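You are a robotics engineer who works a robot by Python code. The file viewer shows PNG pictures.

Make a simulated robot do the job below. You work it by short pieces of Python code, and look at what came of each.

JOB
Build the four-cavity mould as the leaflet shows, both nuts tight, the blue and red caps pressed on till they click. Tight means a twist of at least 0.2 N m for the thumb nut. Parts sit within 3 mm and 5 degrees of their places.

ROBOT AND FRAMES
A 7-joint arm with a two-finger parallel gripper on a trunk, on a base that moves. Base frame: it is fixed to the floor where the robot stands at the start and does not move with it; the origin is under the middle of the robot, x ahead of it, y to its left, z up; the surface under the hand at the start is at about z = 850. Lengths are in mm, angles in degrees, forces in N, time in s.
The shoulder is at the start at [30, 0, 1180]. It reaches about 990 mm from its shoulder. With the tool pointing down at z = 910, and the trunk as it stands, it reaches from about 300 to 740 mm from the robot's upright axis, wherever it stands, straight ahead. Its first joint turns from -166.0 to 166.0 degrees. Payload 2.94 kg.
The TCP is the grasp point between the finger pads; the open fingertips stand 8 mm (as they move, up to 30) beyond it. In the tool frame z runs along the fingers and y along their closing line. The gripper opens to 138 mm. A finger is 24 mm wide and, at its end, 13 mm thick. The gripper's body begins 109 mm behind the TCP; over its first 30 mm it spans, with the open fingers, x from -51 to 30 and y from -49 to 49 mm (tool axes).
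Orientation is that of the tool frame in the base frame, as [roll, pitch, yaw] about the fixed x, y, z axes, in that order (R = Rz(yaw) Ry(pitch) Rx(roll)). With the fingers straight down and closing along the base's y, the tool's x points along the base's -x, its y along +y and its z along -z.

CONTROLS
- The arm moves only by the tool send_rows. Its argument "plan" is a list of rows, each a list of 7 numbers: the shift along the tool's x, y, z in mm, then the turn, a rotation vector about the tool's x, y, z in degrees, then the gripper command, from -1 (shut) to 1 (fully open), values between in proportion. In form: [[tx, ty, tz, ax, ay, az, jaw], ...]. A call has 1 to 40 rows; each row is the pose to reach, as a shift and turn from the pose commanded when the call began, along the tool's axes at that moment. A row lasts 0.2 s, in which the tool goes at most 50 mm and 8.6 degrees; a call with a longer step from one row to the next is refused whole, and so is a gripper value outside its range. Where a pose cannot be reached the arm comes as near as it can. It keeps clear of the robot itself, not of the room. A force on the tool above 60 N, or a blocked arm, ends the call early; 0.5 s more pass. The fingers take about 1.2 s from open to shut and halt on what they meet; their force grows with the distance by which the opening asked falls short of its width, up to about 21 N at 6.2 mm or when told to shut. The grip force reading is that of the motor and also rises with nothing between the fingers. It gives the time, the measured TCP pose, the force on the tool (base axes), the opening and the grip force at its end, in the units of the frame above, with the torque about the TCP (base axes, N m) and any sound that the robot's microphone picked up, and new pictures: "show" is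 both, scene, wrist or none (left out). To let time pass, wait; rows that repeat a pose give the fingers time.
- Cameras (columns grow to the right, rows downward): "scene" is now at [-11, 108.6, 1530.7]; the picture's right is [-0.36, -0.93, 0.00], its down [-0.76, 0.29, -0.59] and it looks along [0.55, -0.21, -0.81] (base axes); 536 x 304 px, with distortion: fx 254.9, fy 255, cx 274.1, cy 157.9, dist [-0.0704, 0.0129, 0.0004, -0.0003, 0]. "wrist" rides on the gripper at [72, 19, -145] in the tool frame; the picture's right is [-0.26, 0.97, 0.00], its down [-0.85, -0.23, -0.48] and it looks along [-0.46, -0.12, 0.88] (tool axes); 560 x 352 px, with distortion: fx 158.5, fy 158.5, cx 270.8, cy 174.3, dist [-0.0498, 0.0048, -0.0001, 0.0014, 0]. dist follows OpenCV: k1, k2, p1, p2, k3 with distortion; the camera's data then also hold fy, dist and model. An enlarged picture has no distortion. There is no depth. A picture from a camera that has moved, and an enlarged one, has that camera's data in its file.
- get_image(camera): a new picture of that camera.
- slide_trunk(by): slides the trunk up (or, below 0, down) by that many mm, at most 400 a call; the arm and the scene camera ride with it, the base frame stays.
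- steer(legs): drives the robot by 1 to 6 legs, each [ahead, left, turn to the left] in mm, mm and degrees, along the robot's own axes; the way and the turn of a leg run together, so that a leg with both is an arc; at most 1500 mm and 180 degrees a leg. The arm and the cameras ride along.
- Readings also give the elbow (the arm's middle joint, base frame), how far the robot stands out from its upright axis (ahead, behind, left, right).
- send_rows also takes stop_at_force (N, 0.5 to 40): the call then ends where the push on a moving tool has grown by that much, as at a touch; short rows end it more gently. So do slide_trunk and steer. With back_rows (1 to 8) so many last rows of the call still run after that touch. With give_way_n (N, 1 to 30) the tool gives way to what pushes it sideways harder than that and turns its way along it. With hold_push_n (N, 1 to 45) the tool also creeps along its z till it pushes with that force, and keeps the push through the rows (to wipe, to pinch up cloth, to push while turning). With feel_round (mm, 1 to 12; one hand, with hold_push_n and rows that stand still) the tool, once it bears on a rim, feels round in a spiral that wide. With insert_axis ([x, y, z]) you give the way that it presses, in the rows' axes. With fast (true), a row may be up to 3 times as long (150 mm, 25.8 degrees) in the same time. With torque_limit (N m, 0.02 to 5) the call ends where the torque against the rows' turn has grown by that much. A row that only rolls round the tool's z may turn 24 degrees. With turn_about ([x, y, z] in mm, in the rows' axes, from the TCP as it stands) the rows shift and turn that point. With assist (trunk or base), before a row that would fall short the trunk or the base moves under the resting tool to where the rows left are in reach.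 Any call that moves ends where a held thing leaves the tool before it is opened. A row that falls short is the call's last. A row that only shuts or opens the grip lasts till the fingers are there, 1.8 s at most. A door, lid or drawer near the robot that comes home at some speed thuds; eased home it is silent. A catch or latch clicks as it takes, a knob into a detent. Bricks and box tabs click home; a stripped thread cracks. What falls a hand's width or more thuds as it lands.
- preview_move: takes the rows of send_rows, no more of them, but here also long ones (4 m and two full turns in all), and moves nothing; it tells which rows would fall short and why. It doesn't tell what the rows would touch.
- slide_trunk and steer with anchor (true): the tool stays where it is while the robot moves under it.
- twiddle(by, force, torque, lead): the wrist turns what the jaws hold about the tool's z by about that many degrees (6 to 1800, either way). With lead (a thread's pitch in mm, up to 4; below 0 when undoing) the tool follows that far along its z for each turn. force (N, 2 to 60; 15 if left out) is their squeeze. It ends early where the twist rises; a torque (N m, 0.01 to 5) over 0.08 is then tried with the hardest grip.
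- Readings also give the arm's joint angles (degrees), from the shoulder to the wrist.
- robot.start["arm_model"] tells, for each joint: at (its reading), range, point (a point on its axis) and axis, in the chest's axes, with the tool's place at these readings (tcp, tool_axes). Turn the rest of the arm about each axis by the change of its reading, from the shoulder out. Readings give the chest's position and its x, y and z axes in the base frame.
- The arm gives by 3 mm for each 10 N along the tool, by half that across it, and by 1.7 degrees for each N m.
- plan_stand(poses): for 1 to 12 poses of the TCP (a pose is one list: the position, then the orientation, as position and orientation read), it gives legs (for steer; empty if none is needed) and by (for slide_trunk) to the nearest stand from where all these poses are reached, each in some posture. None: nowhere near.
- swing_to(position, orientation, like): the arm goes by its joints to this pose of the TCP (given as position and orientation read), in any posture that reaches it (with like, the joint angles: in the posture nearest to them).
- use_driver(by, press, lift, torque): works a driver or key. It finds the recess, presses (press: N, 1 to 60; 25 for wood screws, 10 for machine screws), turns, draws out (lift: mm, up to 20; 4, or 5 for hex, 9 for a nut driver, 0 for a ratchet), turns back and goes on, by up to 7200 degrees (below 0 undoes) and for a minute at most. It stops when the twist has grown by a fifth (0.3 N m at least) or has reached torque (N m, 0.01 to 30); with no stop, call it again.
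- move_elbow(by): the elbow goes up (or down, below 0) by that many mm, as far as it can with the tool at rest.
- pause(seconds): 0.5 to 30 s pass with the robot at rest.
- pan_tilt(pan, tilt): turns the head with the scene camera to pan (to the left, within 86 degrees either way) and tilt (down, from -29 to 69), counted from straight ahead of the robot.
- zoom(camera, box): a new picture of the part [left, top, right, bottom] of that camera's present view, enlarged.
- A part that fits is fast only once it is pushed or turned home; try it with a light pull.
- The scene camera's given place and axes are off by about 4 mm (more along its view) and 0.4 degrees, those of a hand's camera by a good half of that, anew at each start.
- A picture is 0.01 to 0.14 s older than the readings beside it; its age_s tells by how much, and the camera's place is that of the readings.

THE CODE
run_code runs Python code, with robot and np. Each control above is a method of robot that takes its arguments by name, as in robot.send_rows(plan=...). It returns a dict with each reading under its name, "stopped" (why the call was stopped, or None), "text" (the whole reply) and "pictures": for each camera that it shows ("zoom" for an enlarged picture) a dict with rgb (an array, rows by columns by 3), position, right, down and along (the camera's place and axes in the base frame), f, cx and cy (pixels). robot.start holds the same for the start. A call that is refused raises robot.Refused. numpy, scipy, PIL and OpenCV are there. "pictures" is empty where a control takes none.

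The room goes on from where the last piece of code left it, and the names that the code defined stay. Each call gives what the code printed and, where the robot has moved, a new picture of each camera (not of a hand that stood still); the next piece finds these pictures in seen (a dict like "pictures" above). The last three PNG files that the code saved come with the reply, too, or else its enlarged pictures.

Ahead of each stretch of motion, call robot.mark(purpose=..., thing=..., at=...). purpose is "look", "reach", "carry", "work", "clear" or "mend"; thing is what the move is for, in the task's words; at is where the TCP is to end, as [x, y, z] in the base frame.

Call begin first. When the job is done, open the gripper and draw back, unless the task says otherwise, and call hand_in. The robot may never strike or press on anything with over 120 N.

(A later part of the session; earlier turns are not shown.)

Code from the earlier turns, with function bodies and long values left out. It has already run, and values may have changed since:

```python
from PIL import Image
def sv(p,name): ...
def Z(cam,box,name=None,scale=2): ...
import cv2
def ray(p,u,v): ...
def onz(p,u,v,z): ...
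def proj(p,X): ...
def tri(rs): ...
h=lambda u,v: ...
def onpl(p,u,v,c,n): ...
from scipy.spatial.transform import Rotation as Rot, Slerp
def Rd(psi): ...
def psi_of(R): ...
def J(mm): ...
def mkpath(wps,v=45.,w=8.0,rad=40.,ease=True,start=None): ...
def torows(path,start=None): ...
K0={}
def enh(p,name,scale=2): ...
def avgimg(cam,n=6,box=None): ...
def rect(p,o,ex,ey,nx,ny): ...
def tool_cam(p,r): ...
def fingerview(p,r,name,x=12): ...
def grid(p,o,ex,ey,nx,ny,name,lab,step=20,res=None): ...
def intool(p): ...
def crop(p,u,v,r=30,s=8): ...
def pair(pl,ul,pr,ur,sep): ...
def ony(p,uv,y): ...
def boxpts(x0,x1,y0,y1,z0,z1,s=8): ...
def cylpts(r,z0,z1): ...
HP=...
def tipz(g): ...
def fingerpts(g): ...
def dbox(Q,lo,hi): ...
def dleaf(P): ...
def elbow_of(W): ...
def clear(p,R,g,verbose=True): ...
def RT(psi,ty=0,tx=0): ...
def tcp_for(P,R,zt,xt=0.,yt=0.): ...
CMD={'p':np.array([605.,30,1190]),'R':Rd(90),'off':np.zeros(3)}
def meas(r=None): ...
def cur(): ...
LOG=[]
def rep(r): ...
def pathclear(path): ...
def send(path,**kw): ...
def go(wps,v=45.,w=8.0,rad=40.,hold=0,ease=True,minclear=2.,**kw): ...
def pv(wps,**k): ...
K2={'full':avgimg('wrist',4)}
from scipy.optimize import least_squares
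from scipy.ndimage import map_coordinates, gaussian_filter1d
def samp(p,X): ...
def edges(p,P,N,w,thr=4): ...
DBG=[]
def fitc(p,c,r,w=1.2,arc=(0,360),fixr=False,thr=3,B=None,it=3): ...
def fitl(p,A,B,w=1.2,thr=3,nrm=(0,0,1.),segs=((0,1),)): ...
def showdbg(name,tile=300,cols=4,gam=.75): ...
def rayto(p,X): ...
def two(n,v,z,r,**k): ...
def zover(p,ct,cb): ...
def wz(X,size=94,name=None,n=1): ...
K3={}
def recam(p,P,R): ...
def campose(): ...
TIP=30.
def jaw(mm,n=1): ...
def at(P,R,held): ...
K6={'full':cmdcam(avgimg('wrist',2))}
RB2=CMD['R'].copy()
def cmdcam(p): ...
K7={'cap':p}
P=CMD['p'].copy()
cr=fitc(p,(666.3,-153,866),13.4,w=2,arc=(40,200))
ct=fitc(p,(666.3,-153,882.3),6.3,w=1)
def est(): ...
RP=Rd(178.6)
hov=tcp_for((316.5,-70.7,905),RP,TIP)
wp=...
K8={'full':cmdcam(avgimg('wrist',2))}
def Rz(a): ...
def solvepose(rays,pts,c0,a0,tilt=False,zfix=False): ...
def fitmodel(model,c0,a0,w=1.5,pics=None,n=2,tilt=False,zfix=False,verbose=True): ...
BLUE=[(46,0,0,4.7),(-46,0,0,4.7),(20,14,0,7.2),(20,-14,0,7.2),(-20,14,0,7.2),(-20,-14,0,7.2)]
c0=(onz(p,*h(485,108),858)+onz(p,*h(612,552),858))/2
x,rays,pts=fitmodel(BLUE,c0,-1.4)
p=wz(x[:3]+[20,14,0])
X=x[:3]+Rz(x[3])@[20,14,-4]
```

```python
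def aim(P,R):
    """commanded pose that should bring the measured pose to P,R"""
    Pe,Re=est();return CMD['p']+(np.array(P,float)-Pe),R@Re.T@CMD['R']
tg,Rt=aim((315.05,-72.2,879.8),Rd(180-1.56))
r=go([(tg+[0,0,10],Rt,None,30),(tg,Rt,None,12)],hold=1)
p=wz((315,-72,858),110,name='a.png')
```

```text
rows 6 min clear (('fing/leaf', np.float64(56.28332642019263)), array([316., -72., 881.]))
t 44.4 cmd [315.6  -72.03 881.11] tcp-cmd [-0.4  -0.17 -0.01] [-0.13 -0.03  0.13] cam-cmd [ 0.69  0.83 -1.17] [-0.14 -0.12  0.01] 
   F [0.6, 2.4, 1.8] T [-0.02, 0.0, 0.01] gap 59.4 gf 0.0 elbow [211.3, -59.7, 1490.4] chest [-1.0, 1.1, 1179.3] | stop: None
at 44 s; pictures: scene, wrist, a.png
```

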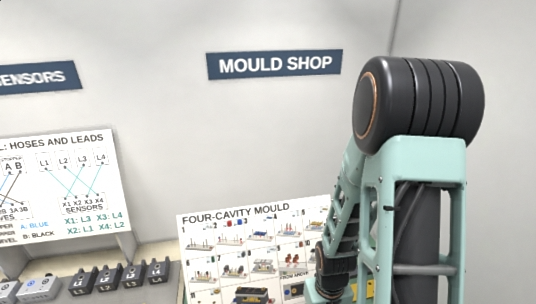

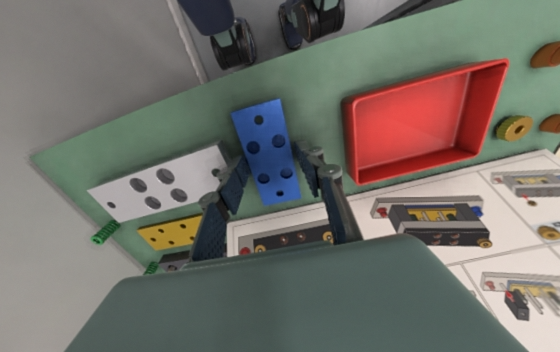

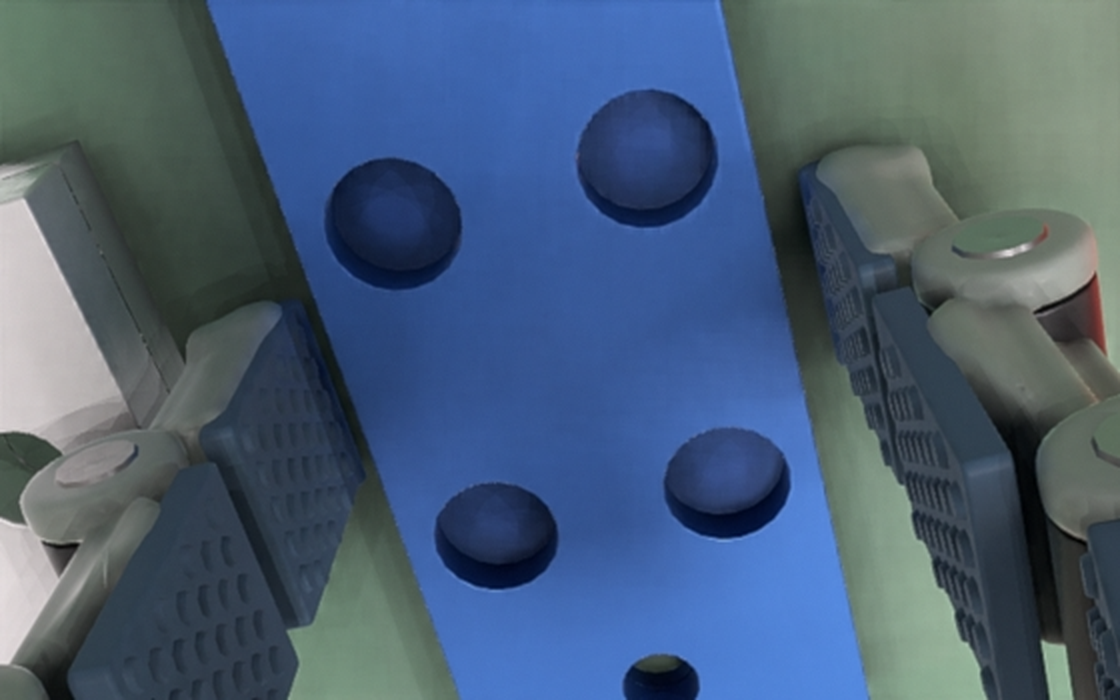

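```python
r=jaw(42)
x,rays,pts=fitmodel(BLUE,(315.05,-72.2,857.5),-1.55)
P,R=est()
def inhand(x):
    P,R=est();Ro=Rot.from_rotvec([x[4],x[5],0],degrees=True).as_matrix()@Rz(x[3]);return R.T@(x[:3]-P),R.T@Ro
Hc,HR=inhand(x);print(Hc,Rot.from_matrix(HR).as_euler('xyz',degrees=True))
xt=solvepose(rays,pts,x[:3],x[3],tilt=True)[0];print(xt)
DBG.clear()
p=wz((315,-72,858),110,name='a.png')
```

```text
t 45.5 cmd [315.6  -72.03 881.11] tcp-cmd [-0.5  -0.37  0.09] [-0.23 -0.03  0.13] cam-cmd [ 0.63  0.62 -1.12] [-0.2  -0.14 -0.02] 
   F [-0.4, 0.8, 0.7] T [-0.04, -0.05, 0.04] gap 49.8 gf 20.5 elbow [209.3, -53.7, 1489.4] chest [-1.0, 1.0, 1179.2] | stop: None
    mean force: [-0.13, 0.54, 0.56]
   (46, 0, 0) [362.27 -73.06 857.5 ] 4.79 n90/90 mad0.02
   (-46, 0, 0) [270.05 -70.8  857.5 ] 4.84 n90/90 mad0.02
   (20, 14, 0) [336.49 -58.38 857.5 ] 7.4 n90/90 mad0.03
   (20, -14, 0) [335.9  -86.51 857.5 ] 7.37 n90/90 mad0.02
   (-20, 14, 0) [296.43 -57.43 857.5 ] 7.42 n90/90 mad0.02
   (-20, -14, 0) [295.73 -85.5  857.5 ] 7.39 n90/90 mad0.02
 pose [315.94 -71.88 857.98  -1.39  -0.    -0.  ] res 0.04
[-0.26  0.1  22.61] [-179.81   -0.05 -179.79]
[315.96 -71.89 857.94  -1.4   -0.28  -0.02]
at 46 s; pictures: scene, wrist, a.png
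```

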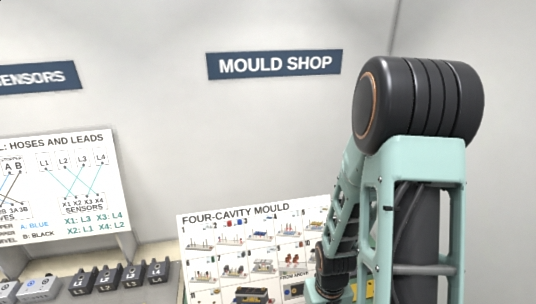

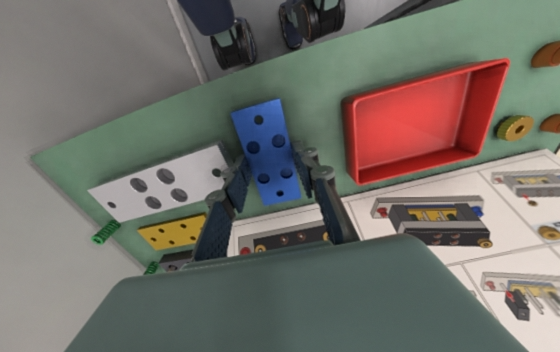

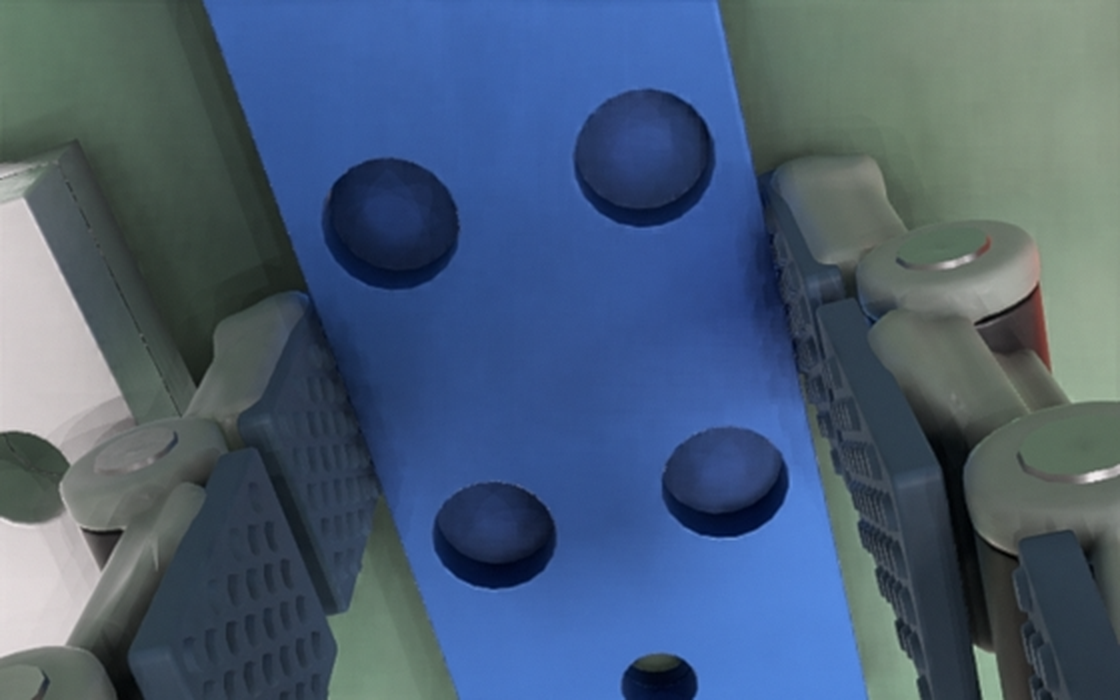

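```python
HP['held']=boxpts(-60,60,-25,25,22,33)
BC=np.array([666.5,-36.7,866.]);BA=89.9
def toolfor(c,a,Hc,HR):
    R=Rz(a)@HR.T;return np.array(c,float)-R@Hc,R
# part x axis points to tool -x, so its yaw at the base is BA-180
tg,Rt=toolfor(BC+[0,0,59.4+8+10],BA-180,Hc,HR);print(tg,psi_of(Rt))
robot.mark(purpose='carry',thing='blue plate',at=list(map(float,tg-[0,0,67])))
wp=[((318,-72,1010),CMD['R'],None),((440,-55,1200),Rd(135),None),((640,-38,1200),Rt,None),((tg[0],tg[1],1060),Rt,None),(tg,Rt,None,30)]
r=go(wp,rad=50)
K9={'full':cmdcam(avgimg('wrist',2))}
p=wz(BC+[0,0,70],150,name='a.png');p=wz(BC+[0,60,80],name='b.png');p=wz(BC+[0,-60,80],name='c.png')
```

```text
[666.47 -36.42 966.01] 90.11445619205654
rows 23 min clear (('body/wx', np.float64(13.874352723720335)), array([666., -36., 994.]))
t 50.6 cmd [666.47 -36.42 966.01] tcp-cmd [ 0.83  0.72 -0.01] [-0.25 -0.09 -0.01] cam-cmd [-0.19 -1.46 -0.81] [-0.25 -0.12 -0.08] 
   F [-0.3, -0.5, -1.6] T [-0.02, -0.01, -0.02] gap 49.8 gf 20.8 elbow [335.7, -36.6, 1362.9] chest [-0.0, -0.1, 1178.2] | stop: None
at 51 s; pictures: scene, wrist, a.png, b.png, c.png
```

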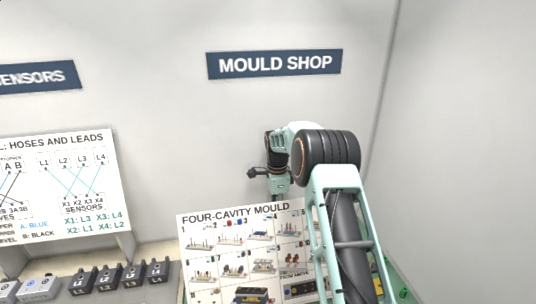

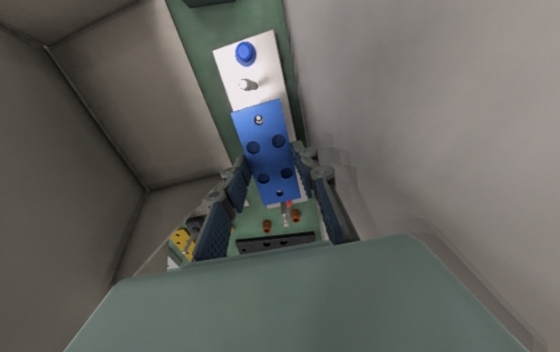

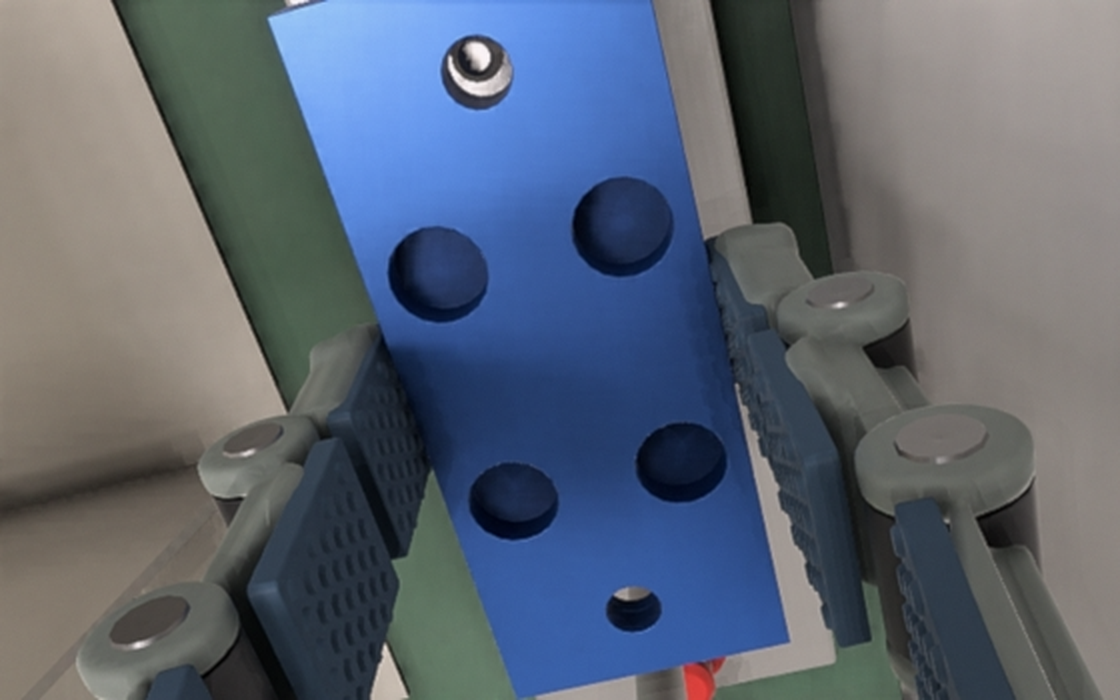

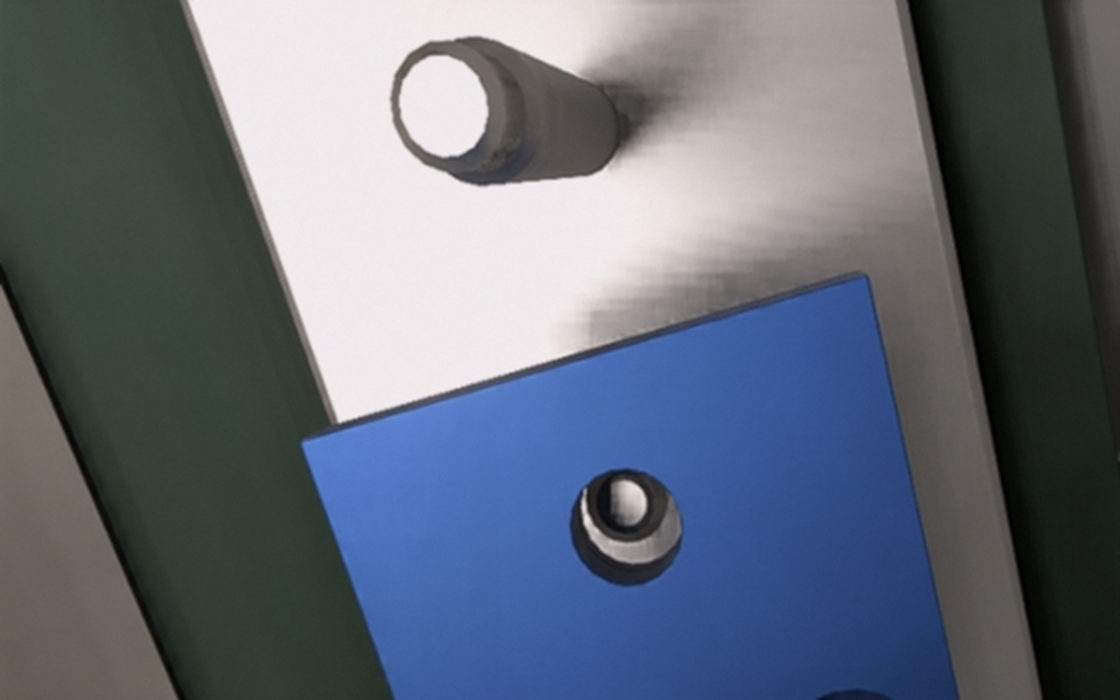

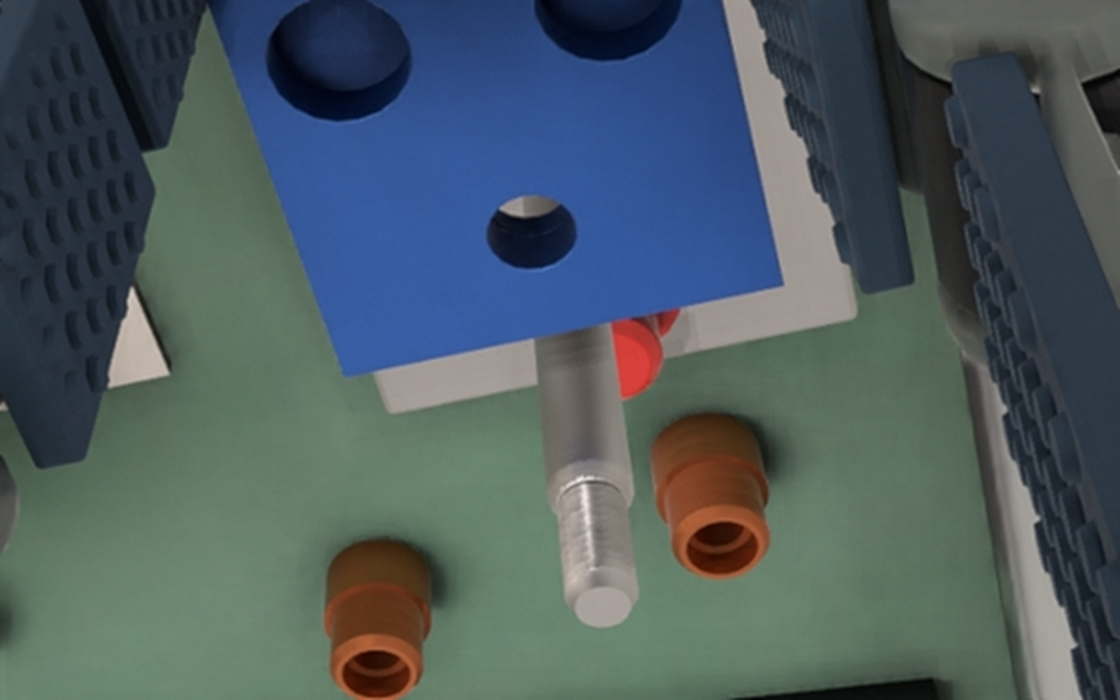

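```python
P,R=est()
c=P+R@Hc;a=psi_of(R@HR)
xp,rays,pts=fitmodel(BLUE,c,a,w=1.0);print(solvepose(rays,pts,xp[:3],xp[3],tilt=True)[0])
POSTS=[(79,0,98.7,3.0,dict(w=.9)),(-79,0,98.7,3.0,dict(w=.9))]
pb=wz(BC+[0,79,98.7]);pr=wz(BC+[0,-79,98.7])
Image.fromarray(np.hstack([crop(q,*[int(t) for t in proj(q,X)[0]],40,6) for q,X in((pb,BC+[0,79,98.7]),(pr,BC+[0,-79,98.7]))])).save('b.png')
xb,rb_,pb_=fitmodel(POSTS+[(116,0,0,13.4,dict(arc=[(-70,20),(160,340)],w=1.5))],BC,BA)
print(solvepose(rb_[:2],pb_[:2],BC,BA)[0])
showdbg('a.png',cols=5)
```

```text
(46, 0, 0) [666.68 -83.28 942.99] 4.79 n90/90 mad0.02
   (-46, 0, 0) [666.94   8.89 942.99] 4.88 n89/90 mad0.02
   (20, 14, 0) [680.78 -57.29 942.99] 7.36 n90/90 mad0.03
   (20, -14, 0) [652.77 -57.2  942.99] 7.35 n90/90 mad0.03
   (-20, 14, 0) [680.86 -17.19 942.99] 7.39 n90/90 mad0.04
   (-20, -14, 0) [652.9  -17.04 942.99] 7.4 n90/90 mad0.03
 pose [666.86 -37.05 943.3  -90.16  -0.    -0.  ] res 0.06
[666.83 -37.11 943.11 -90.14  -0.18  -0.2 ]
   (79, 0, 98.7) [666.24  41.88 964.7 ] 3.59 n72/90 mad0.11
   (-79, 0, 98.7) [ 666.26 -114.91  964.7 ] 3.33 n51/90 mad0.11
   (116, 0, 0) [665.74  78.63 866.  ] 13.39 n68/68 mad0.03
 pose [666.   -37.11 864.84  90.1   -0.     0.  ] res 0.21
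[666.1  -37.05 864.91  90.01   0.     0.  ]
at 51 s; pictures: b.png, a.png
```

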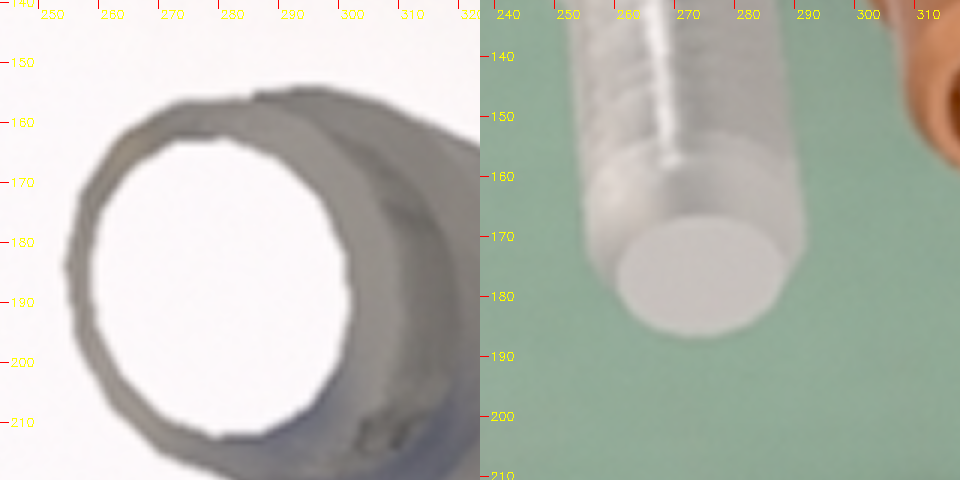

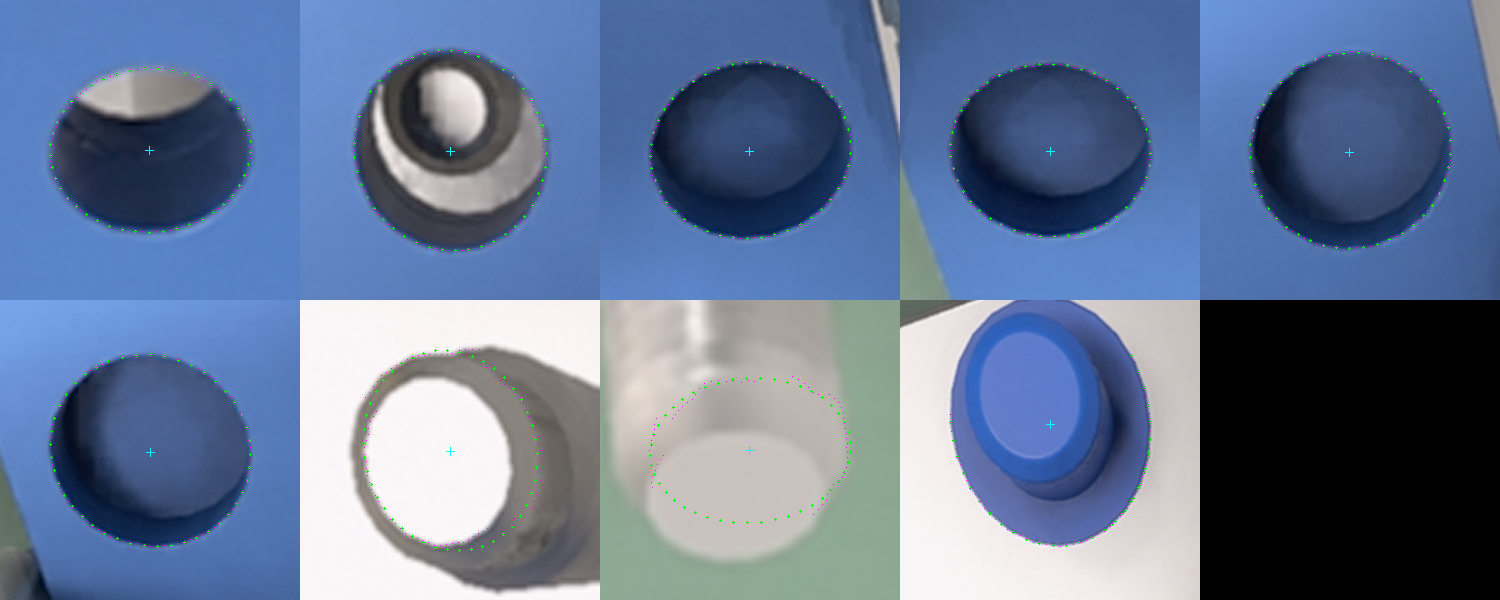

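```python
def coarse(p,c,r,S=2.5,arc=(0,360)):
    c=np.array(c,float);res=.06;M=r+S+1;n=int(2*M/res)+1
    im=rect(dict(p,rgb=p['rgb'].astype(np.float32)),c-[M,M,0],(res,0,0),(0,res,0),n,n)
    mm=np.linalg.norm(c-p['position'])/p['f'];im=cv2.GaussianBlur(im,(0,0),max(.6*mm/res,1))
    gy,gx=np.gradient(im,axis=(0,1))
    arcs=[arc] if np.isscalar(arc[0]) else arc
    a=np.radians(np.concatenate([np.arange(a0,a1,5.) for a0,a1 in arcs]));k=int(S/res);sc=np.zeros((2*k+1,2*k+1))
    for t in a:
        u=int(round((M+r*np.cos(t))/res));v=int(round((M+r*np.sin(t))/res));sl=(slice(v-k,v+k+1),slice(u-k,u+k+1))
        gn=np.linalg.norm(gx[sl]*np.cos(t)+gy[sl]*np.sin(t),axis=2);gt=np.linalg.norm(-gx[sl]*np.sin(t)+gy[sl]*np.cos(t),axis=2)
        sc+=np.sqrt(np.maximum(gn-gt,0))
    v,u=np.unravel_index(np.argmax(sc),sc.shape);return c+[(u-k)*res,(v-k)*res,0]
def fc(p,c,r,S=2.5,w=.4,arc=(0,360),**k):
    return fitc(p,coarse(p,c,r,S,arc),r,w=w,arc=arc,**{'thr':1.5,**k})
def fitmodel(model,c0,a0,S=2.5,pics=None,n=2,tilt=False,zfix=False,verbose=True):
    rays=[];pts=[]
    for m in model:
        X=np.array(c0,float)+Rz(a0)@np.array(m[:3],float);p=wz(X,n=n) if pics is None else pics
        c,r,s=fc(p,X,m[3],**{'S':S,**(m[4] if len(m)>4 else {})})
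        if verbose: print('  ',m[:3],c,round(r,2),s)
        rays.append(rayto(p,c));pts.append(m[:3])
    x,e=solvepose(rays,pts,np.array(c0,float),a0,tilt,zfix);print(' pose',x,'res',np.abs(e).max());return x,rays,pts
POSTS=[(79,0,98.7,3.0),(-79,0,98.7,3.0)]
RINGB=(116,0,0,13.4,dict(arc=[(-70,20),(160,340)]))
xb,rb_,pb_=fitmodel(POSTS+[RINGB,(116,0,17.5,6.3),(46,0,59.4,2.2,dict(S=1.5))],BC,BA)
print(solvepose(rb_[:2],pb_[:2],BC,BA)[0])
showdbg('a.png',cols=5)
```

```text
(79, 0, 98.7) [665.6   41.66 964.7 ] 3.0 n90/90 mad0.01
   (-79, 0, 98.7) [ 665.32 -116.83  964.7 ] 2.98 n90/90 mad0.01
   (116, 0, 0) [665.74  78.63 866.  ] 13.39 n68/68 mad0.03
   (116, 0, 17.5) [665.64  78.57 883.5 ] 6.22 n90/90 mad0.03
   (46, 0, 59.4) [665.74   8.53 925.4 ] 1.89 n78/90 mad0.08
 pose [665.56 -37.43 866.37  89.9   -0.    -0.  ] res 0.15
[665.53 -37.37 866.44  89.9   -0.     0.  ]
at 51 s; pictures: a.png
```

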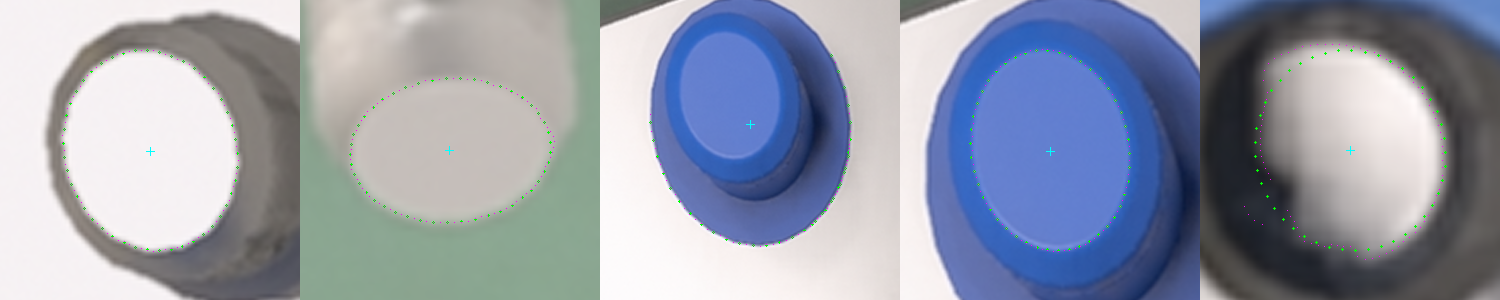

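```python
BC=xb[:3].copy();BA=xb[3]
d=xb[:3]-xp[:3];da=(xb[3]-180)-xp[3];print(d,da)
P0=CMD['p']+[d[0],d[1],0];R0=Rz(da)@CMD['R'];zf=CMD['p'][2]+d[2]+10-1.5
r=go([(P0-[0,0,4],R0,None,4),((P0[0],P0[1],zf+4),R0,None,5),((P0[0],P0[1],zf),R0,None,2)],ease=False,rad=0,hold=1,stop_at_force=8)
p=wz(BC+[0,10,10],150,name='a.png')
```

```text
[ -1.3   -0.38 -76.93] 0.06720983795162283
rows 17 min clear (('body/wx', np.float64(15.009821798321354)), array([665., -37., 962.]))
t 54.1 cmd [665.17 -36.8  897.58] tcp-cmd [-1.37  0.    1.02] [-0.15 -0.09 -0.08] cam-cmd [0.54 0.4  0.41] [-0.05  0.01 -0.03] 
   F [0.0, -0.1, 2.5] T [0.15, 0.1, -0.01] gap 49.8 gf 20.7 elbow [354.1, -34.9, 1336.8] chest [-0.3, -0.1, 1178.3] | stop: None
at 54 s; pictures: scene, wrist, a.png
```

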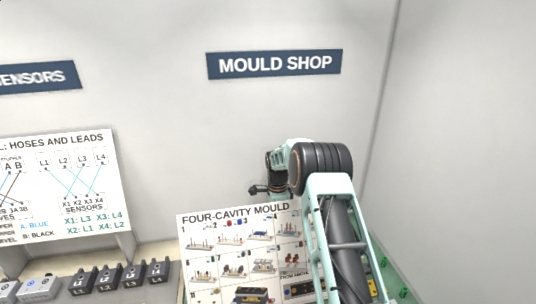

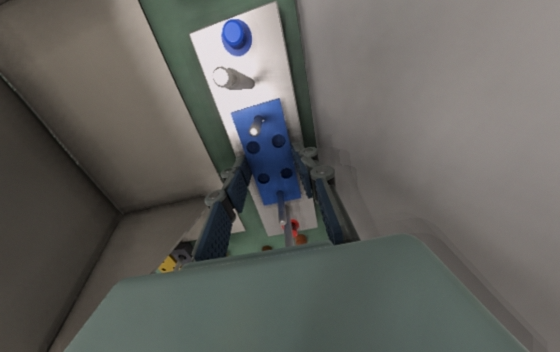

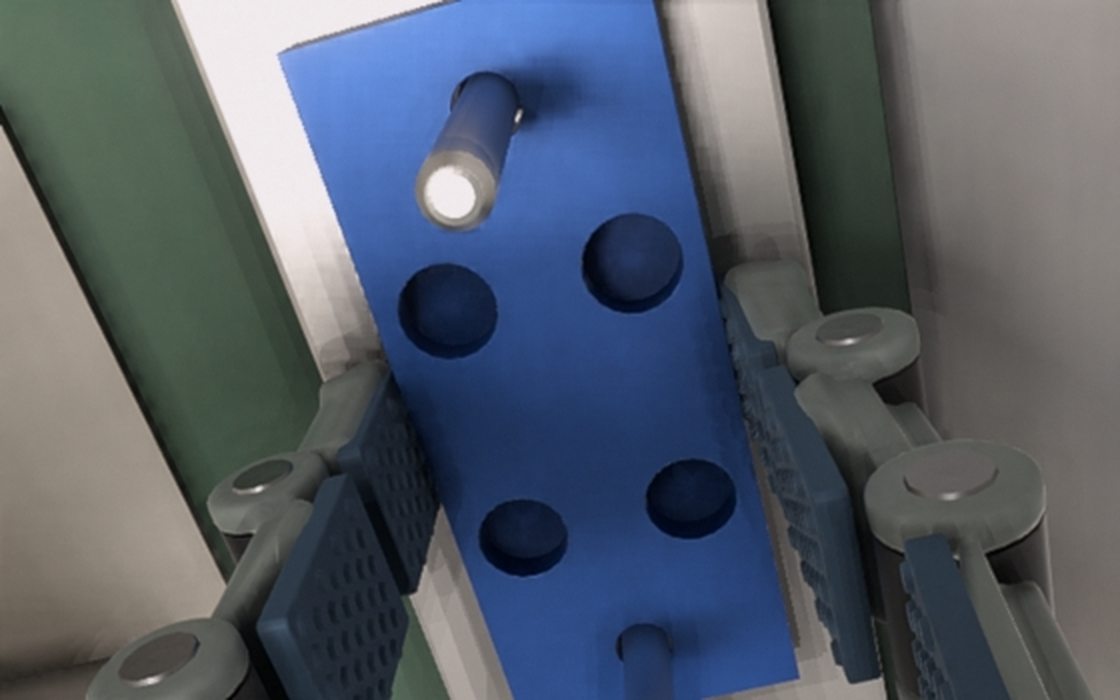

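```python
def pose_of(i):
    L=LOG[i];return (L['tcp'][0]+L['cam'][0])/2,Rot.from_matrix([L['tcp'][1],L['cam'][1]]).mean().as_matrix()
for i,L in enumerate(LOG): print(i,L['t'],L['cmd'][0])
import matplotlib; matplotlib.use('Agg'); import matplotlib.pyplot as plt
i2=0;i3=1;i7=[i for i,L in enumerate(LOG) if abs(L['t']-33.7)<.01][0];i6=i7-1
V=[('hover',recam(K2['red'],*pose_of(i2))),('low',recam(K3['red'],*pose_of(i3))),('high',recam(K6['r'],*pose_of(i6))),('red',recam(K7['cap'],*pose_of(i7)))]
fig,ax=plt.subplots(2,1,figsize=(10,7))
for n,p in V:
    im=rect(dict(p,rgb=p['rgb'].astype(np.float32)),(715,-125,850),(.05,0,0),(0,-.5,0),700,40).mean((0,2))
    ax[0].plot(715+.05*np.arange(700),im,label=n+str(np.round(p['position'],1)));ax[1].plot(715+.05*np.arange(700),np.gradient(gaussian_filter1d(im,3)))
ax[0].legend();ax[0].grid();ax[1].grid();ax[1].set_ylim(-.5,1.5);plt.savefig('a.png');plt.close()
```

```text
0 7.7 [ 567.   -207.66  944.78]
1 9.2 [ 567.78 -212.48  884.19]
2 9.9 [ 567.78 -212.48  884.19]
3 13.1 [667.13  75.26 927.19]
4 15.9 [666.25  73.22 893.19]
5 17.2 [666.25  73.22 903.49]
6 19.8 [666.25  73.22 891.5 ]
7 20.9 [666.25  73.22 899.6 ]
8 21.5 [666.25  73.22 899.6 ]
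9 26.0 [316.5  245.34 934.78]
10 27.9 [318.39 242.07 885.28]
11 32.0 [ 660. -135. 1120.]
12 33.7 [ 666.12 -156.78  928.  ]
13 36.6 [ 664.77 -156.43  893.7 ]
14 38.1 [ 664.77 -156.43  903.  ]
15 43.0 [316.5 -70.7 935. ]
16 44.4 [315.6  -72.03 881.11]
17 45.5 [315.6  -72.03 881.11]
18 50.6 [666.47 -36.42 966.01]
19 54.1 [665.17 -36.8  897.58]
Traceback (most recent call last):
  File "code51", line 5, in <module>
    import matplotlib; matplotlib.use('Agg'); import matplotlib.pyplot as plt
    ^^^^^^^^^^^^^^^^^
ModuleNotFoundError: No module named 'matplotlib'
at 54 s; pictures: none, as the robot has not moved
```

```python
i2=0;i3=1;i7=12;i6=11
V=[('hover',recam(K2['red'],*pose_of(i2))),('low',recam(K3['red'],*pose_of(i3))),('high',recam(K6['r'],*pose_of(i6))),('red',recam(K7['cap'],*pose_of(i7)))]
rows=[]
for n,p in V:
    im=rect(dict(p,rgb=p['rgb'].astype(np.float32)),(715,-115,850),(.035,0,0),(0,-.4,0),1000,150)
    g=im[25:100].mean((0,2));o=np.ascontiguousarray(np.clip(im*1.5,0,255).astype(np.uint8))
    for k in range(999): cv2.line(o,(k,int(149-g[k]*.8)),(k+1,int(149-g[k+1]*.8)),(255,255,0),1)
    for xx in range(715,750,5): cv2.line(o,(int((xx-715)/.035),0),(int((xx-715)/.035),12),(255,0,0));cv2.putText(o,str(xx),(int((xx-715)/.035)+2,12),0,.4,(255,0,0))
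    cv2.putText(o,n+str(np.round(p['position'])),(750,140),0,.5,(255,0,0));rows.append(o)
    d=np.gradient(gaussian_filter1d(g,4));pk=[k for k in range(2,998) if d[k]>d[k-1] and d[k]>=d[k+1] and d[k]>.06];print(n,p['position'],[(round(715+.035*k,1),round(float(d[k]),2)) for k in pk])
Image.fromarray(np.vstack(rows)).save('a.png')
```

```text
hover [ 585.23 -158.75 1094.22] [(716.3, 0.13), (717.5, 0.06), (722.0, 1.79), (723.0, 0.07), (724.9, 1.12), (726.2, 0.82), (745.8, 0.08), (746.8, 0.11)]
low [ 587.42 -162.35 1032.12] [(719.0, 0.15), (720.0, 0.06), (722.1, 1.66)]
high [ 679.58  -84.64 1268.02] [(715.2, 0.07), (722.3, 0.06), (724.0, 0.25), (726.2, 1.03), (728.2, 0.87), (731.4, 0.11), (733.0, 0.06), (734.1, 0.06)]
red [ 686.68 -107.4  1075.77] [(723.9, 0.15), (725.7, 0.75), (727.1, 0.47), (727.8, 0.62)]
at 54 s; pictures: a.png
```

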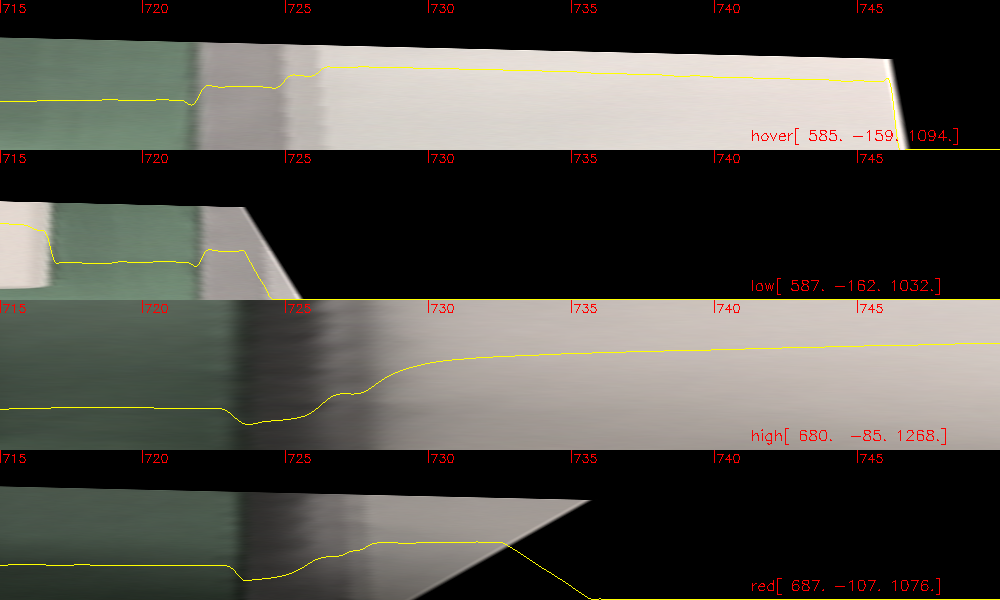

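```python
WALLX=727.5
robot.mark(purpose='clear',thing='blue plate',at=[662,-40,1010])
r=jaw(57)
del HP['held']
POCK=[m for m in BLUE[2:]]
xp,_,_=fitmodel(POCK,BC+[0,0,10],BA);xb,_,_=fitmodel([POSTS[0],RINGB,(116,0,17.5,6.3),(46,0,59.4,2.2),(-46,0,59.4,2.2)],BC,BA);DBG.clear()
k3=recam(K3['rack'],*pose_of(1));y0=recam(K0['w_yel'],np.array([423.1,93.7,1185.9]),Rd(180))
print('pin2',tri([ray(k3,*h(385,332)),ray(y0,*h(720,528))]),'pin1',tri([ray(k3,*h(204,63)),ray(y0,*h(842,492))]),'pin3',tri([ray(k3,*h(531,556)),ray(y0,*h(599,561))]))
print('pocket2',tri([ray(k3,*h(743,278)),ray(y0,*h(830,439))]))
```

```text
t 55.1 cmd [665.17 -36.8  897.58] tcp-cmd [-1.47  0.    0.92] [-0.15 -0.09 -0.08] cam-cmd [0.51 0.42 0.3 ] [-0.04  0.01 -0.04] 
   F [1.1, -0.1, 0.2] T [0.03, 0.02, 0.02] gap 56.5 gf 0.0 elbow [354.1, -34.9, 1336.8] chest [-0.0, -0.1, 1178.1] | stop: None
    mean force: [0.06, -0.23, -0.3]
   (20, 14, 0) [650.9  -16.68 876.37] 7.34 n90/90 mad0.03
   (20, -14, 0) [678.79 -16.78 876.37] 7.36 n90/90 mad0.03
   (-20, 14, 0) [650.88 -56.53 876.37] 7.3 n90/90 mad0.03
   (-20, -14, 0) [678.78 -56.62 876.37] 7.31 n90/90 mad0.03
 pose [664.76 -36.91 875.75  89.92   0.    -0.  ] res 0.03
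   (79, 0, 98.7) [665.33  42.45 965.07] 2.98 n77/90 mad0.02
   (116, 0, 0) [665.43  79.37 866.37] 13.35 n68/68 mad0.03
   (116, 0, 17.5) [665.35  79.28 883.87] 6.16 n90/90 mad0.03
   (46, 0, 59.4) [665.08   9.54 925.77] 2.2 n83/90 mad0.07
   (-46, 0, 59.4) [665.02 -83.56 925.77] 2.56 n81/90 mad0.06
 pose [665.21 -36.71 867.03  89.87  -0.     0.  ] res 0.39
pin2 (array([ 458.62, -220.2 ,  922.67]), [0.85, 0.85]) pin1 (array([ 457.78, -184.01,  922.44]), [0.6, 0.6]) pin3 (array([ 458.81, -256.12,  922.99]), [0.95, 0.95])
pocket2 (array([ 459.17, -245.87,  854.24]), [14.98, 14.98])
at 55 s; pictures: scene, wrist, 278_zoom.png, 279_zoom.png, 280_zoom.png
```

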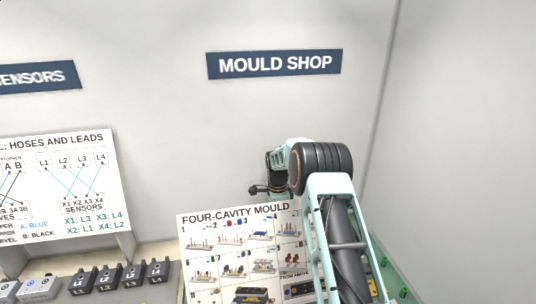

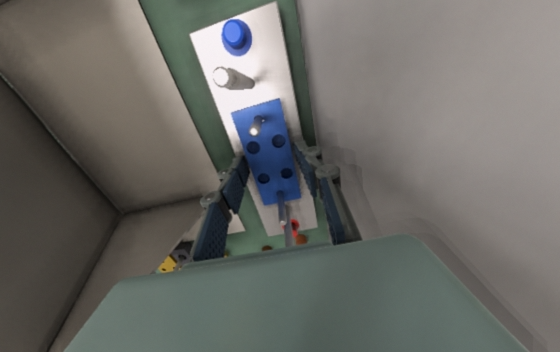

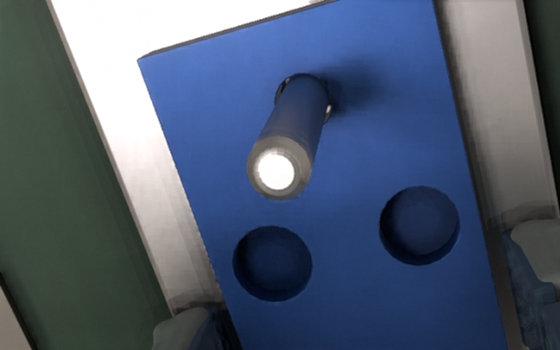

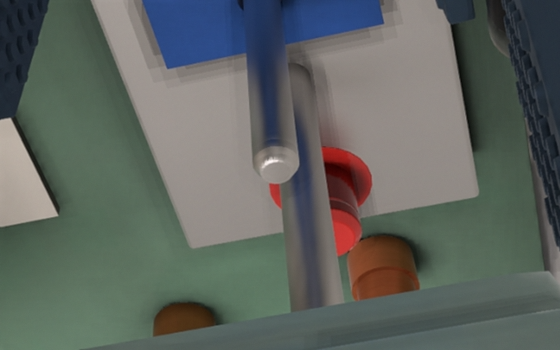

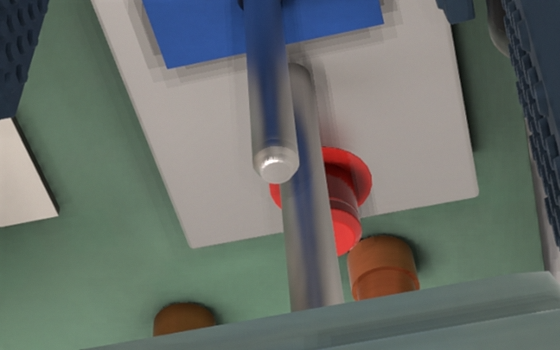

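```python
RPN=RT(90,-10)
hov=tcp_for((458,-189,945),RPN,TIP)
robot.mark(purpose='reach',thing='ejector pin 1',at=list(map(float,tcp_for((458,-184,908),RPN,TIP))))
wp=[((663,-38,1020),CMD['R'],None),((615,-215,1040),RPN,30),((480,-225,1040),RPN,20),(hov,RPN,None,30)]
pv(wp,rad=45)
r=go(wp,rad=45)
K10={'full':cmdcam(avgimg('wrist',2))}
p=wz((458,-200,900),110,name='a.png',n=2)
```

```text
(('fing/wx', np.float64(10.275620460439882)), array([665., -37., 908.]))
14 every row is in reach
rows 14 min clear (('fing/wx', np.float64(10.275620460439882)), array([665., -37., 908.]))
t 58.5 cmd [ 458.   -194.21  974.54] tcp-cmd [-0.1   1.01 -0.64] [ 0.1 -0.  -0.2] cam-cmd [1.1  0.35 0.21] [ 0.09  0.08 -0.24] 
   F [-0.2, 0.6, -0.1] T [0.03, 0.01, 0.0] gap 19.4 gf 0.0 elbow [209.9, -131.9, 1465.2] chest [-0.0, -0.1, 1178.3] | stop: None
at 59 s; pictures: scene, wrist, a.png
```

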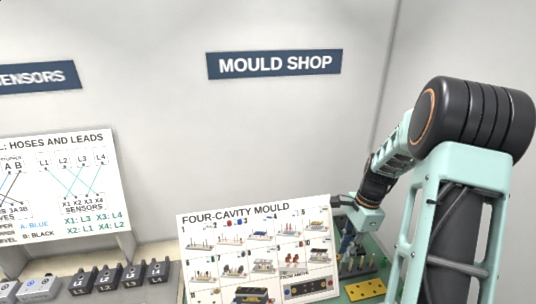

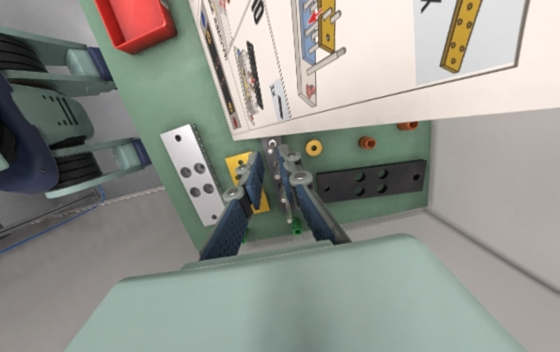

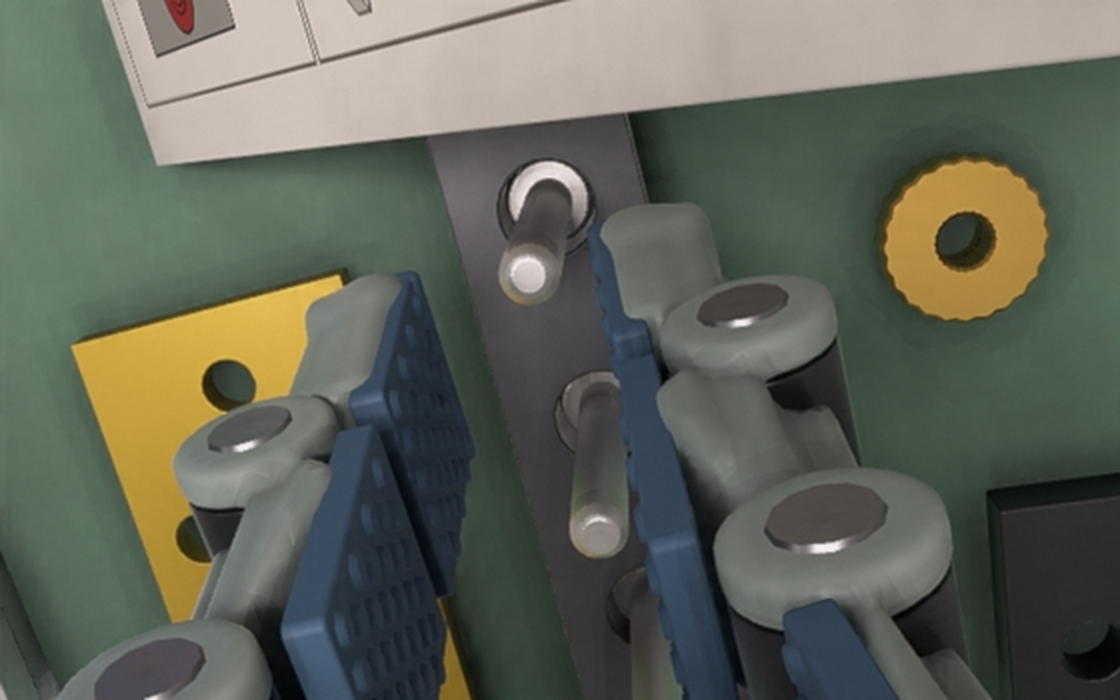

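```python
q=wz((458,-184,890),n=3,name='a.png')
t=fc(q,onz(p,*h(527,272),922.5),2.0,S=1);print('top',t)
t2=fc(q,t[0]-[0,0,3],3.8,S=1,arc=(170,330));print('shoulder',t2)
hd=fc(q,(458,-184,857),6.5,S=2.5,arc=(-20,190));print('head',hd)
pk=fc(q,(458,-184,864),7.4,S=2.5,arc=(-60,200));print('pocket',pk)
print(zover(q,t[0],hd[0]),q['position'])
print('rack',fitl(q,(442,-172,864),(442,-200,864),w=3)[:2],fitl(q,(474,-172,864),(474,-184,864),w=3)[:2])
nt=fc(p,onz(p,*h(965,241),860),4.8);print('nut',nt)
showdbg('b.png')
cz=cmdcam(Z('wrist',[410,190,560,300],'c.png'))
```

```text
top (array([ 458.45, -184.22,  922.5 ]), 2.2245978184324997, 'n81/90 mad0.04')
shoulder (array([ 458.32, -184.65,  919.5 ]), 4.0169657740014495, 'n40/40 mad0.01')
head (array([ 458.74, -183.88,  857.  ]), 6.59399028847038, 'n53/53 mad0.03')
pocket (array([ 458.08, -183.68,  864.  ]), 7.589312718634955, 'n56/65 mad0.09')
[ 458.67 -183.84  924.77] [ 477.77 -150.49 1125.21]
rack (array([ 443.03, -172.  ,  864.  ]), array([ 442.98, -200.  ,  864.  ])) (array([ 475.13, -172.  ,  864.  ]), array([ 475.03, -184.  ,  864.  ]))
nut (array([ 523.91, -207.42,  860.  ]), 4.969306801620461, 'n90/90 mad0.03')
at 59 s; pictures: a.png, b.png, c.png
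```

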